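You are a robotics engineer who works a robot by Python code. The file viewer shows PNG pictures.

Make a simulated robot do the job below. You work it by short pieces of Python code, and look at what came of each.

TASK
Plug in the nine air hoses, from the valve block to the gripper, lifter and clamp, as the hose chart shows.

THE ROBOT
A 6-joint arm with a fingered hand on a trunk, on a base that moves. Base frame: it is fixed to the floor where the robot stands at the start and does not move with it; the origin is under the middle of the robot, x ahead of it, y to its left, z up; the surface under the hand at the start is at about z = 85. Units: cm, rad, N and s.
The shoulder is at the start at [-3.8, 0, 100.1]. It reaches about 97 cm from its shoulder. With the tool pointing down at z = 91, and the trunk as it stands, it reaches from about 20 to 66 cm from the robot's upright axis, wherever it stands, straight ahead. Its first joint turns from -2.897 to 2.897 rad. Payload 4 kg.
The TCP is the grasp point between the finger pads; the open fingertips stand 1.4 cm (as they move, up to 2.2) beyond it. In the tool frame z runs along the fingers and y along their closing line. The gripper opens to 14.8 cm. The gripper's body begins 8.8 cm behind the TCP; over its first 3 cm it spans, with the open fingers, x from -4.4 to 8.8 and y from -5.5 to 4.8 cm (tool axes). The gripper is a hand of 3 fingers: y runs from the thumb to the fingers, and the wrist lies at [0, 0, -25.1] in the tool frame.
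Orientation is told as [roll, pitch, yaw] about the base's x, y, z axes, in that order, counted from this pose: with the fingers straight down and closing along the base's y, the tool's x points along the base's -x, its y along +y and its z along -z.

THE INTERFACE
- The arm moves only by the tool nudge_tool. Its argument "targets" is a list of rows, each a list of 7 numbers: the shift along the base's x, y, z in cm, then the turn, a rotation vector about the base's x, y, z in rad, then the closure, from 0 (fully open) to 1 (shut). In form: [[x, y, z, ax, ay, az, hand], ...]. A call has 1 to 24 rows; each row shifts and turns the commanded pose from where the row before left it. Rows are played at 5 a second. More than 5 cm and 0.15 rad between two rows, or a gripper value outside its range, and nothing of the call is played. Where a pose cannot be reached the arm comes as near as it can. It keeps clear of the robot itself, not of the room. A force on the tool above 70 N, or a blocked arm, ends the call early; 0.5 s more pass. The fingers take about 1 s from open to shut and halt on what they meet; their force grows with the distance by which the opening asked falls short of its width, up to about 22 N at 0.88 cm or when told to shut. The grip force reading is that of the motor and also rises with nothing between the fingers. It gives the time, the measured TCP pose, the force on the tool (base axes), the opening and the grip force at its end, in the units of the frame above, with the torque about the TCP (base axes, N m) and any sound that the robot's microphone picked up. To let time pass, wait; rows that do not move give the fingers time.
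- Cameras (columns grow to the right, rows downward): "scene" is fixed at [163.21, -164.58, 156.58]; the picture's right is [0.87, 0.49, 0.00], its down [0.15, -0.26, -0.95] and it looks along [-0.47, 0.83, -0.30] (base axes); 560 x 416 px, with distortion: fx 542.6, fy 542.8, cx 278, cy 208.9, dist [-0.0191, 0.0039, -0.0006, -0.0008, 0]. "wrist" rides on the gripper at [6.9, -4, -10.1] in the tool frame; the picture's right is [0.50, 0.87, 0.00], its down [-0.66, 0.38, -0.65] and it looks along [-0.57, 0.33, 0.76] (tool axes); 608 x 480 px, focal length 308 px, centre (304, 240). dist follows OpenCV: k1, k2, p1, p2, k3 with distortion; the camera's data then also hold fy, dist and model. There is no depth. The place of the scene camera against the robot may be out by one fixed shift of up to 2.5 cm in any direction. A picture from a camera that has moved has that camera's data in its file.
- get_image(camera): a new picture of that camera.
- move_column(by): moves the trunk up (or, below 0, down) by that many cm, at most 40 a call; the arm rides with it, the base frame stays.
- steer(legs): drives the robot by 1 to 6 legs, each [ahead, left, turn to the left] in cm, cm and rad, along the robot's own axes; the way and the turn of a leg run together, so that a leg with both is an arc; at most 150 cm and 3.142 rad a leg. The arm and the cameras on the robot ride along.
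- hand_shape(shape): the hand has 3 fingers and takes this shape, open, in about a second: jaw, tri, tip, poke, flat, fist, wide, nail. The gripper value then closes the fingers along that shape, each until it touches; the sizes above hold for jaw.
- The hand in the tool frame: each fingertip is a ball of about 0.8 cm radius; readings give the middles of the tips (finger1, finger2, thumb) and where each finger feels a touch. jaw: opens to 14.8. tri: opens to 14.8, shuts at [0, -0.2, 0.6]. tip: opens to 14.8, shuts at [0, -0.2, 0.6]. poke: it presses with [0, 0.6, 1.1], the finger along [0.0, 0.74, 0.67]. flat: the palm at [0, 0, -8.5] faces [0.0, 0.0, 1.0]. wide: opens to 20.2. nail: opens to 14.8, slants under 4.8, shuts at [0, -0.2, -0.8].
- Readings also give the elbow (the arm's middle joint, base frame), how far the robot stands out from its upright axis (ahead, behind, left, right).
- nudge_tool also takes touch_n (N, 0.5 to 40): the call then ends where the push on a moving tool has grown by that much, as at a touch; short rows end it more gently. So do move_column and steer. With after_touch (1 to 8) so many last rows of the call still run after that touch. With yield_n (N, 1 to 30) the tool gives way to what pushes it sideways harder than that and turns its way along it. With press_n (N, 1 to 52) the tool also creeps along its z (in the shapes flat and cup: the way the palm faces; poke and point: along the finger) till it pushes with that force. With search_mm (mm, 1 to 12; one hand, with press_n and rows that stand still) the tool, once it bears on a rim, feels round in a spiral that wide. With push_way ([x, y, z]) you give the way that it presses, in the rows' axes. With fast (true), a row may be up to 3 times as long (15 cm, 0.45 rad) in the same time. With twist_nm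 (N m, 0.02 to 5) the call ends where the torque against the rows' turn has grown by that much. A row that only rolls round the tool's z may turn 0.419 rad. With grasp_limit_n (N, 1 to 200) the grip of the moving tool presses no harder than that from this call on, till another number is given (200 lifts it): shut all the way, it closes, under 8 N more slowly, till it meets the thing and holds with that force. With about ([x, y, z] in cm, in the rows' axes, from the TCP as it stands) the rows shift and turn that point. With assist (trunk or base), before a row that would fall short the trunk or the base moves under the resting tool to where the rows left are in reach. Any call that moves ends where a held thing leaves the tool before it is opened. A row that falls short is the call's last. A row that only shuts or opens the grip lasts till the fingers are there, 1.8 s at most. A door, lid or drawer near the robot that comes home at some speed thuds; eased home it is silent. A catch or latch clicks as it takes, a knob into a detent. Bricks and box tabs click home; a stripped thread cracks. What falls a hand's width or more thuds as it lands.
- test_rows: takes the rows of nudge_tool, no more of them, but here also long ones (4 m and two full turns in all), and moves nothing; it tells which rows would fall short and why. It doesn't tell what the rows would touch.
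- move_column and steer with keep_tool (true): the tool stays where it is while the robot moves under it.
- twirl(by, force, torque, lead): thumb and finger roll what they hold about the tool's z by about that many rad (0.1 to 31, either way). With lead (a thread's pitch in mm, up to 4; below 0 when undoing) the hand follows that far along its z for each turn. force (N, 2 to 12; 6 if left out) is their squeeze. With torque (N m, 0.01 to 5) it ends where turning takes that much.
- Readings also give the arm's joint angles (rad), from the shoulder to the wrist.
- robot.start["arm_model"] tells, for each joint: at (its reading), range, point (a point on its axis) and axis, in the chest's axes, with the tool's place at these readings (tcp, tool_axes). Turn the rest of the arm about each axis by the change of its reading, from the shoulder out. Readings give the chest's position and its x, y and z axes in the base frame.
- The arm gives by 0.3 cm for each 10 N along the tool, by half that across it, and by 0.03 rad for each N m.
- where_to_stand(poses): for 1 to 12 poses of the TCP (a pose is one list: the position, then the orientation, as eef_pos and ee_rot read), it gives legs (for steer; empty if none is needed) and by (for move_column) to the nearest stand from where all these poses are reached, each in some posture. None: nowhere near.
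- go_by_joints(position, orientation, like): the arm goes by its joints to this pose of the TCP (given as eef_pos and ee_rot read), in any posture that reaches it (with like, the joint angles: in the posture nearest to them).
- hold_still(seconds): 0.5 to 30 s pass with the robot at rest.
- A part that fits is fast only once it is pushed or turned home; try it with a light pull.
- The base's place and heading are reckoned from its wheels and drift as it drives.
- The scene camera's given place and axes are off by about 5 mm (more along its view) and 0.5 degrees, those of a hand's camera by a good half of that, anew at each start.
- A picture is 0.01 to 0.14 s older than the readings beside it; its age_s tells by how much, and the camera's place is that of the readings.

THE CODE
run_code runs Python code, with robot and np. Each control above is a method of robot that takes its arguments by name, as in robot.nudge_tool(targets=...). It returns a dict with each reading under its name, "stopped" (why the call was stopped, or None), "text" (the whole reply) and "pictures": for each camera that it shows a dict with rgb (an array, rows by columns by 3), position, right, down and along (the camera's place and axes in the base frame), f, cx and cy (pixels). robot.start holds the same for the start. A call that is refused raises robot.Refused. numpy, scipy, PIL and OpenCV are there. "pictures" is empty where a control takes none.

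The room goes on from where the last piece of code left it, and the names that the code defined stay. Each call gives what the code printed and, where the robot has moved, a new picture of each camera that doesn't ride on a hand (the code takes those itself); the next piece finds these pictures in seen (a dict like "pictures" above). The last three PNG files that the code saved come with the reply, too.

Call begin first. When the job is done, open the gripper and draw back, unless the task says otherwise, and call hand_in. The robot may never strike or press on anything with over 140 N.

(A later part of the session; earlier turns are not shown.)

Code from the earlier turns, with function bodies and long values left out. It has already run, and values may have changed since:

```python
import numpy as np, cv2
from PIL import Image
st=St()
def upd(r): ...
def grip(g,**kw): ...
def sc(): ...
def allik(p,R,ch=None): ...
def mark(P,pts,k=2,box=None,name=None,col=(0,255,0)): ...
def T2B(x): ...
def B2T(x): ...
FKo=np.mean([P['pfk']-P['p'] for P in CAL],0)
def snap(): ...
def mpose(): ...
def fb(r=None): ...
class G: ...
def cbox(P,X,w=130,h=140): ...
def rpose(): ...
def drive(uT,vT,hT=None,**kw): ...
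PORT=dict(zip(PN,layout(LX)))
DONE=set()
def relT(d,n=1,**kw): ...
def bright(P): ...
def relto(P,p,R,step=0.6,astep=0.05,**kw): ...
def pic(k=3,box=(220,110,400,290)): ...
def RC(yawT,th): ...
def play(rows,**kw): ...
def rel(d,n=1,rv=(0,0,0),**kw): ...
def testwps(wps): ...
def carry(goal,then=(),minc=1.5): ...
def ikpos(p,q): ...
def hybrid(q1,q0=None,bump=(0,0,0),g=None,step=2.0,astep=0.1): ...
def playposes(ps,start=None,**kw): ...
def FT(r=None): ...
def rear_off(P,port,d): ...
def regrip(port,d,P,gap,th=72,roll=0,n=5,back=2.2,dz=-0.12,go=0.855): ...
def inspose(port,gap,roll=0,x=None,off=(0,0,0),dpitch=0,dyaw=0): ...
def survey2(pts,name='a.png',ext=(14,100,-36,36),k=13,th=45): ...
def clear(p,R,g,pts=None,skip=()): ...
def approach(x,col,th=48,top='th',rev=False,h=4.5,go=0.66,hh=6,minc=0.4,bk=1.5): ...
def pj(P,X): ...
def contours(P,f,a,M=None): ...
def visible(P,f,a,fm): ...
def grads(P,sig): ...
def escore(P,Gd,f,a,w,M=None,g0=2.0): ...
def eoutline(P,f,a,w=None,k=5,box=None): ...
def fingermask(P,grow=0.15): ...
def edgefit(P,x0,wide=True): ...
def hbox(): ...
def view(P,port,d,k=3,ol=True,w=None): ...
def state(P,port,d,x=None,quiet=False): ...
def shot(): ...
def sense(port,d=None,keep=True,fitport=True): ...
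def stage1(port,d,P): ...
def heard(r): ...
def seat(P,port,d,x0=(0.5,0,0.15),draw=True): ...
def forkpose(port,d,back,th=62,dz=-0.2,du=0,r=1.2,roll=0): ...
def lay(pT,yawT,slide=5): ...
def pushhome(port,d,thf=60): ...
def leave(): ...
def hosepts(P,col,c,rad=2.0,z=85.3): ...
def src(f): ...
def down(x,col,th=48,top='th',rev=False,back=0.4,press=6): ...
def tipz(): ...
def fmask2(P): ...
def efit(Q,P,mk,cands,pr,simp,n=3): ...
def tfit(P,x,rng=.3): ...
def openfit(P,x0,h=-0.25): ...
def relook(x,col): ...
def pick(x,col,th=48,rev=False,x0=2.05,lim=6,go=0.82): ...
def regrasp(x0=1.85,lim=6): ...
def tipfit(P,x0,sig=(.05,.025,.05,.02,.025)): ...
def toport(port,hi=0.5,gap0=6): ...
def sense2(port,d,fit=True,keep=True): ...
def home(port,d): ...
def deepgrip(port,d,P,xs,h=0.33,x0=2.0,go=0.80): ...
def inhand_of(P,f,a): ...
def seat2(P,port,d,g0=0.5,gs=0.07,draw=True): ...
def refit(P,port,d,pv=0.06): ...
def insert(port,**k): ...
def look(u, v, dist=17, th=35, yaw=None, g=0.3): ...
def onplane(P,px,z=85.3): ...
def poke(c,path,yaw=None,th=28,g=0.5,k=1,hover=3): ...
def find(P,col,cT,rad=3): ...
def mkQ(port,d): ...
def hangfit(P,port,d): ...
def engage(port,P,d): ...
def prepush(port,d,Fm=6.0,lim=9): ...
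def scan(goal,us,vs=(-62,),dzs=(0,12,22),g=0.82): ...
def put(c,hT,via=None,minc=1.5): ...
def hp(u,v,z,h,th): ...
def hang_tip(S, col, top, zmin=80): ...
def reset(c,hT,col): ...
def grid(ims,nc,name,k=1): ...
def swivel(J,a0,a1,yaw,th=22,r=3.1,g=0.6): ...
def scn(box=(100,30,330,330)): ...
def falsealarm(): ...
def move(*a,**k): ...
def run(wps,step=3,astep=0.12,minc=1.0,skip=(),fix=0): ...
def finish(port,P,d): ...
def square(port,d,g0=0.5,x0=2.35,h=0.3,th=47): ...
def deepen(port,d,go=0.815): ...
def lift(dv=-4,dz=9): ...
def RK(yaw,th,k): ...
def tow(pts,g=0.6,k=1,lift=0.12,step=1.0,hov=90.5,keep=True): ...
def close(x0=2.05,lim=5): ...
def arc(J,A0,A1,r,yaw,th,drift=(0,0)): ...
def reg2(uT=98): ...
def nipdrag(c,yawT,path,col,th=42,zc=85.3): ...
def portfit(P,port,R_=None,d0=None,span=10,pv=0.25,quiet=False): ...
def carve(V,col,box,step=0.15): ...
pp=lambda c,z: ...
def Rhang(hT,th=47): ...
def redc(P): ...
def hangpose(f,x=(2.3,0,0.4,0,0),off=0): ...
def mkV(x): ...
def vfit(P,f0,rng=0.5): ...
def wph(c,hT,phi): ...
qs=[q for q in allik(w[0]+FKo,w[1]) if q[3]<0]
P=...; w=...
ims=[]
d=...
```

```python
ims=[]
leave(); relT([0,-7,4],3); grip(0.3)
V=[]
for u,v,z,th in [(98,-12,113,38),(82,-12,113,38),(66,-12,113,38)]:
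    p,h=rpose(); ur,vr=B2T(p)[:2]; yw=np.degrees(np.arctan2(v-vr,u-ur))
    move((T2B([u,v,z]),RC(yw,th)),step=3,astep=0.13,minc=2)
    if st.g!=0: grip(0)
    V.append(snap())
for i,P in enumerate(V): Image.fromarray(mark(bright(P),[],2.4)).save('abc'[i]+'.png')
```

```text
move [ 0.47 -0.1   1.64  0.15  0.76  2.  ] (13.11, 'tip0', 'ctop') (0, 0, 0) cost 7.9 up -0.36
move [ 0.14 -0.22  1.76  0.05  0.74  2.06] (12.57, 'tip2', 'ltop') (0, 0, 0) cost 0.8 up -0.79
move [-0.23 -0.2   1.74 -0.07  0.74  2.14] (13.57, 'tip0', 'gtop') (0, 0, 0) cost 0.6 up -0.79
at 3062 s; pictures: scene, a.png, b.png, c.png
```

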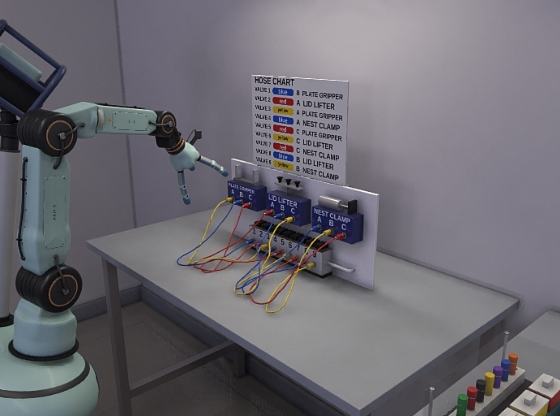

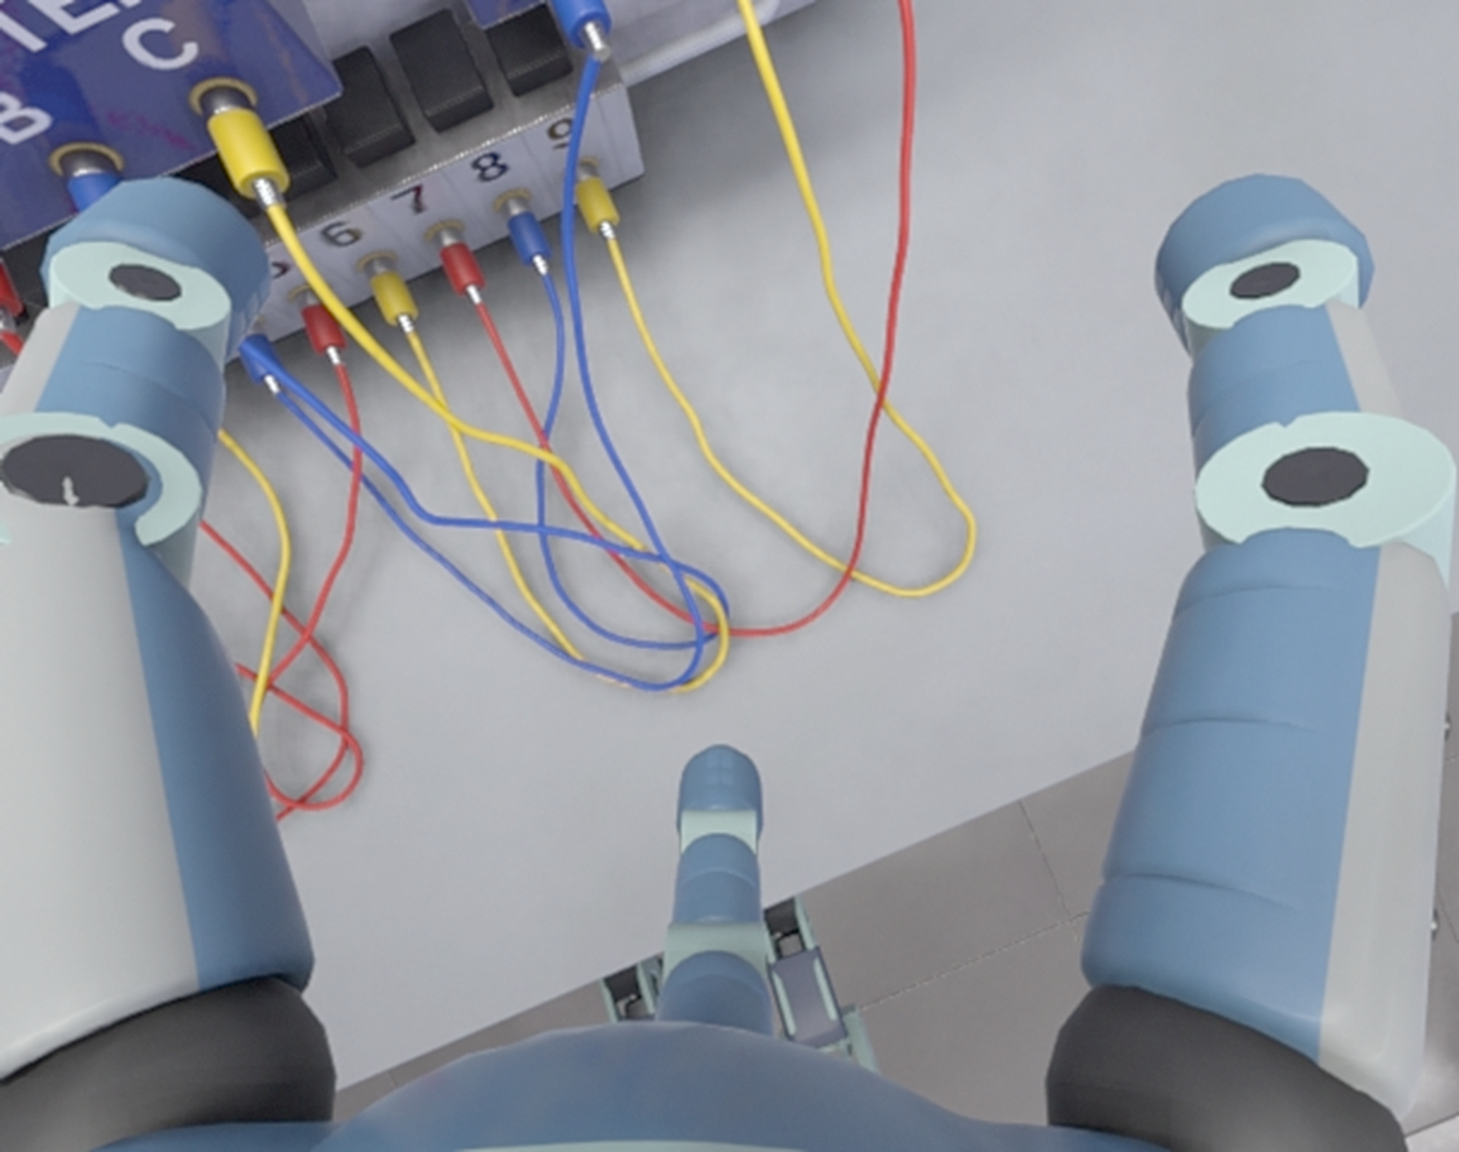

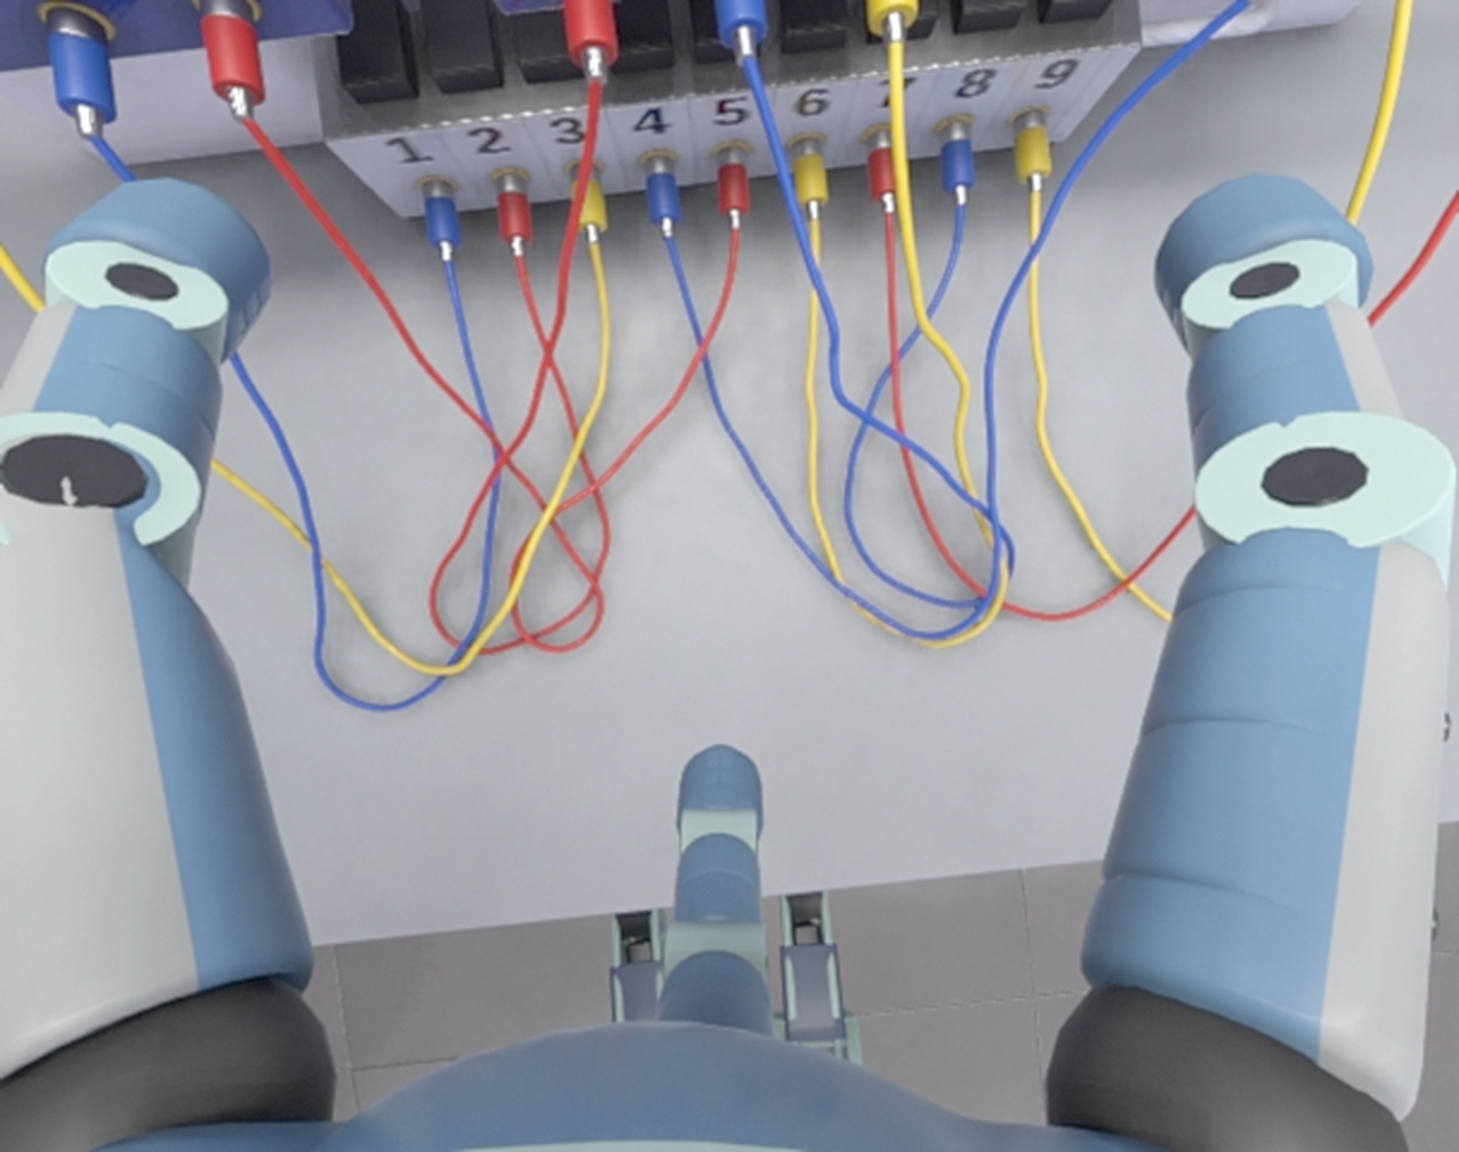

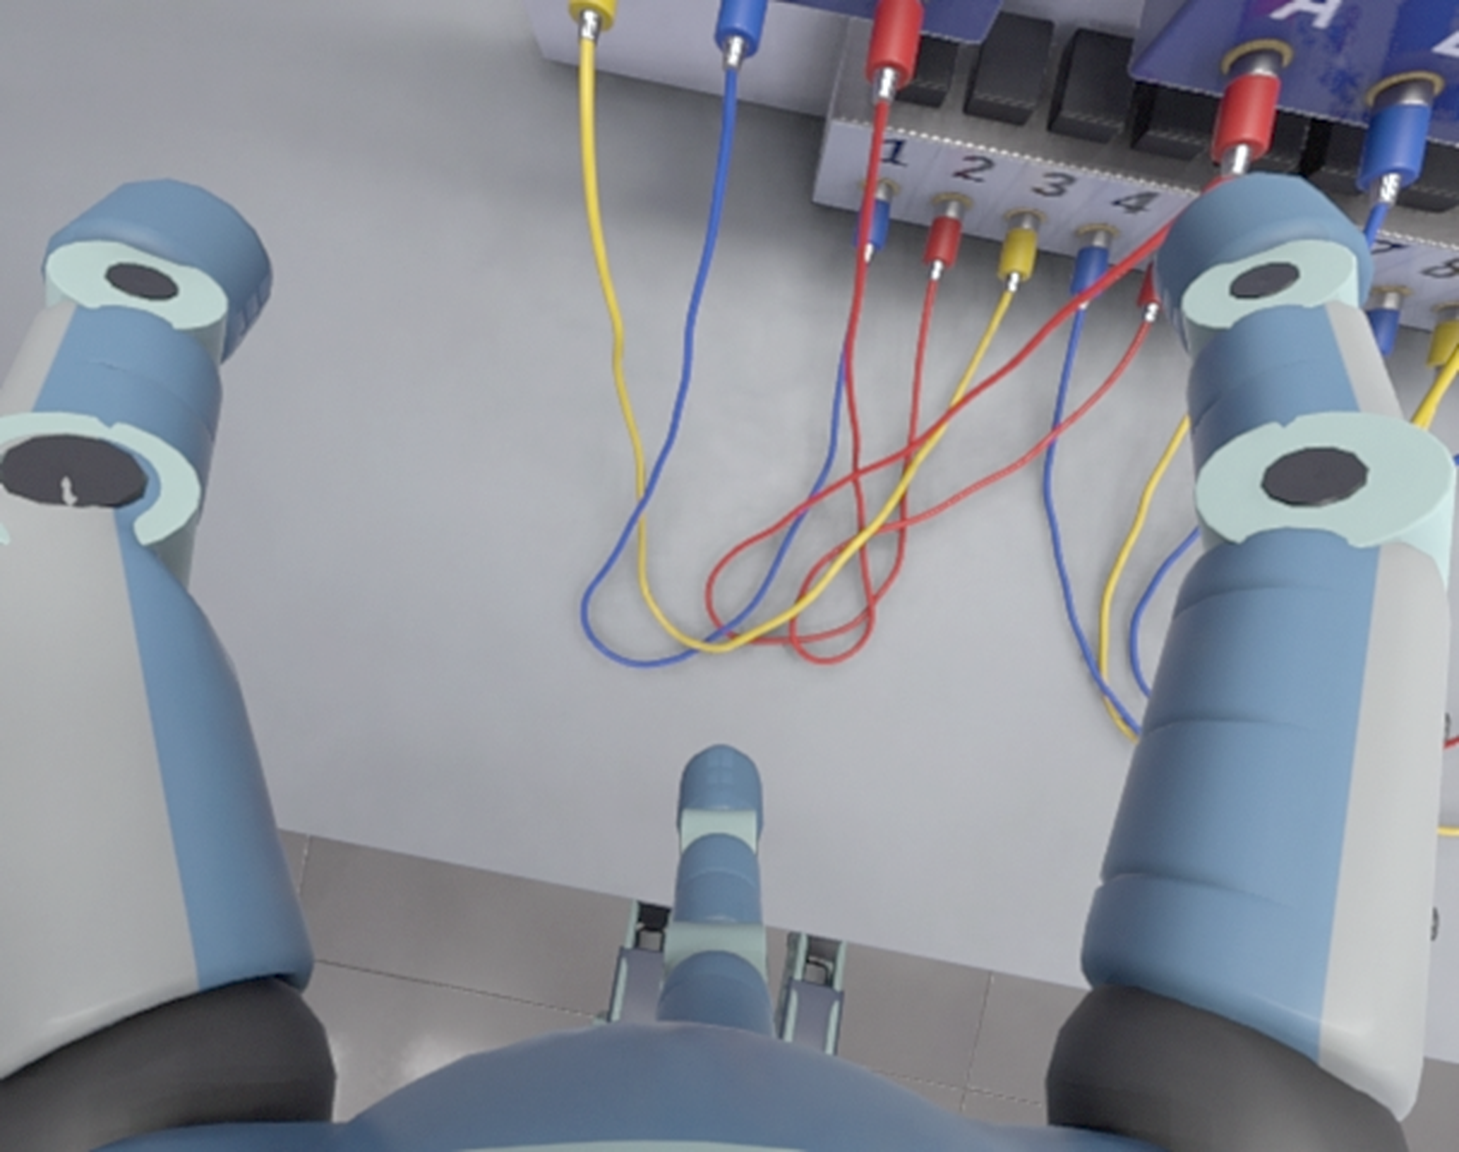

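```python
V2=[]
for u,v,z,th in [(66,-9,118,55),(83,-9,118,55),(101,-8,117,55)]:
    p,h=rpose(); ur,vr=B2T(p)[:2]; yw=np.degrees(np.arctan2(v-vr,u-ur))
    move((T2B([u,v,z]),RC(yw,th)),step=3,astep=0.13,minc=2)
    V2.append(snap())
grid([mark(bright(P),[],3,cbox(P,T2B(PORT[k]+[0,-1,0]),200,150)) for P,k in zip(V2,('gB','lB','cB'))],3,'a.png')
S=sc(); Image.fromarray(mark(S,[],7,(240,65,360,190))).save('b.png')
```

```text
move [-0.22 -0.26  1.81 -0.1   0.43  2.16] (13.01, 'tip0', 'gtop') (0, 0, 0) cost 0.5 up -0.57
move [ 0.15 -0.28  1.83  0.09  0.43  2.03] (13.85, 'tip2', 'ltop') (0, 0, 0) cost 0.7 up -0.57
move [ 0.49 -0.11  1.69  0.23  0.42  1.93] (11.41, 'tip2', 'ltop') (0, 0, 0) cost 0.8 up -0.57
at 3067 s; pictures: scene, a.png, b.png
```

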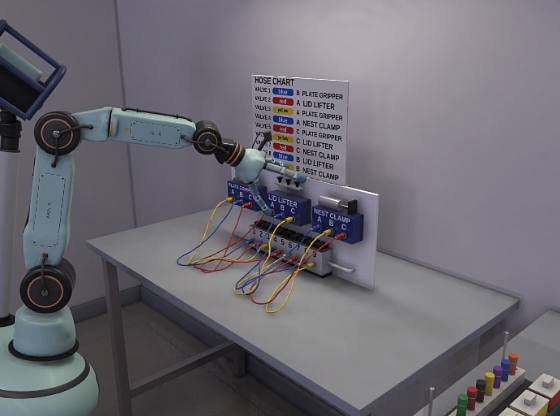

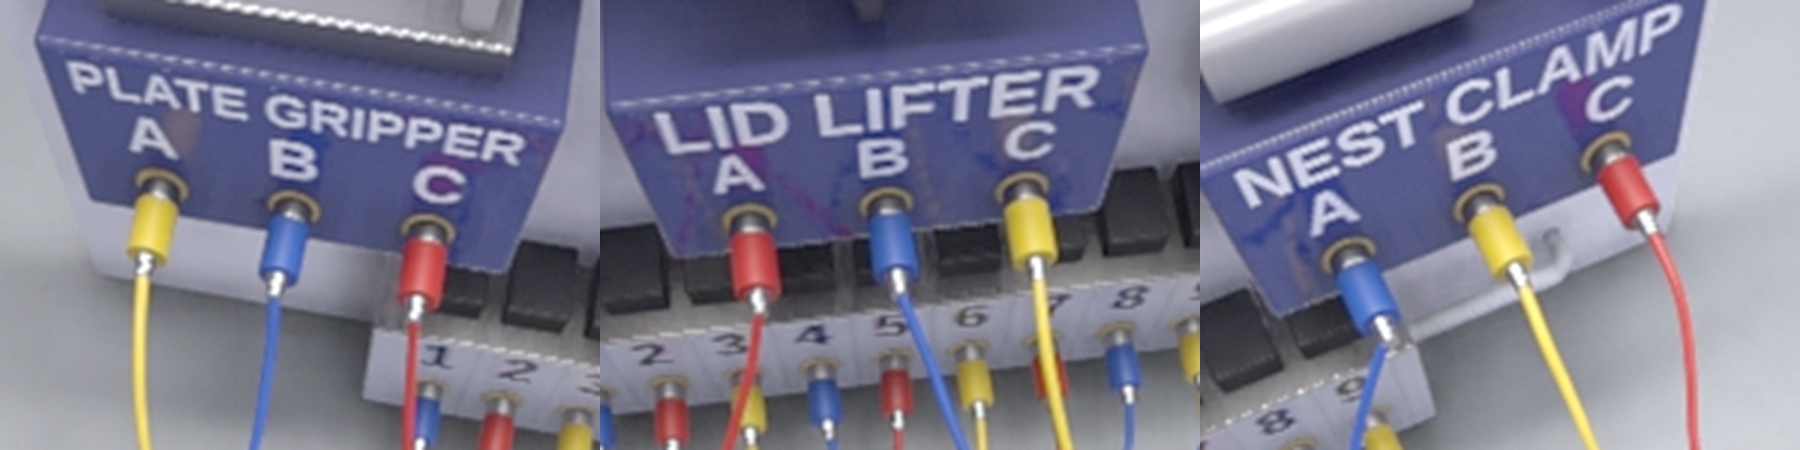

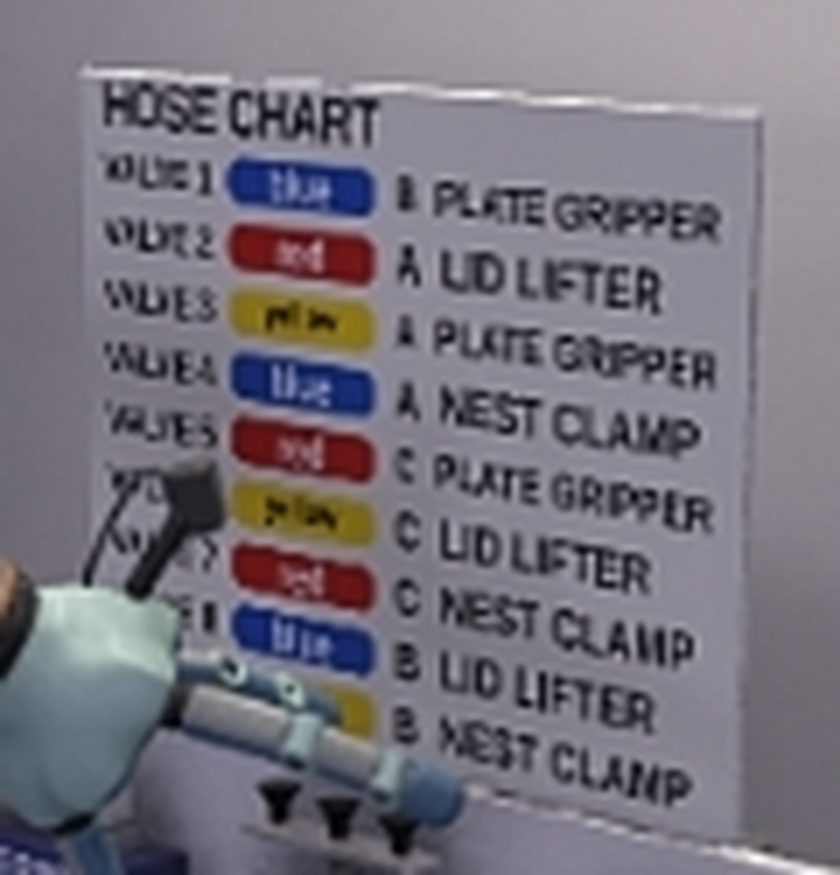

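```python
move((T2B([80,-17,116]),RC(86,55)),step=3,astep=0.13,minc=2)
drive(76.6,-82)
upd(robot.hold_still(seconds=5)); fb(); print(B2T(mpose()[0]),st.g)
Image.fromarray(mark(sc(),[],5,(160,150,400,340))).save('a.png')
```

```text
move [ 0.11 -0.49  2.08  0.11  0.39  2.  ] (12.33, 'tip2', 'ltop') (0, 0, 0) cost 1.4 up -0.57
robot at T [ 76.924 -81.943] 90.9 [48.9, 31.9, 35.6, 26.0] None
r [8.203 8.231 8.19 ] z [0.64 0.63 0.61] w 14.73 gf 0.0 F [0.7, 0.2, 0.2] touch None [] None
[ 79.841 -37.199 115.772] 0
at 3075 s; pictures: scene, a.png
```

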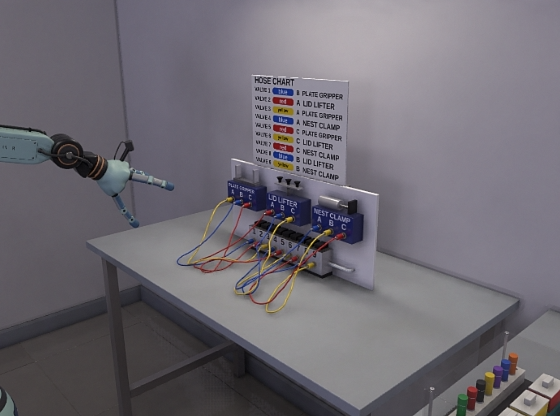

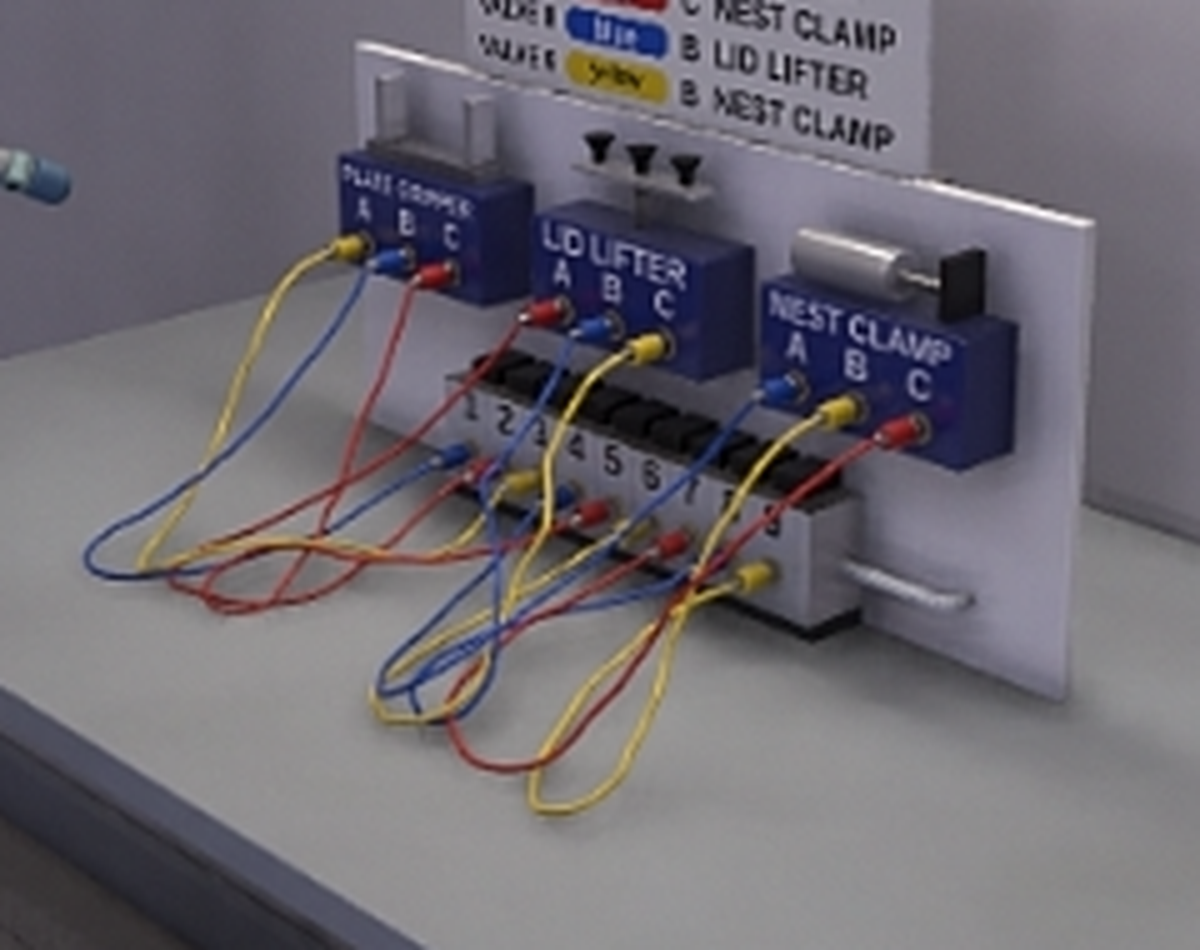

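Request:
hand_in()

```text
Handed in.
```

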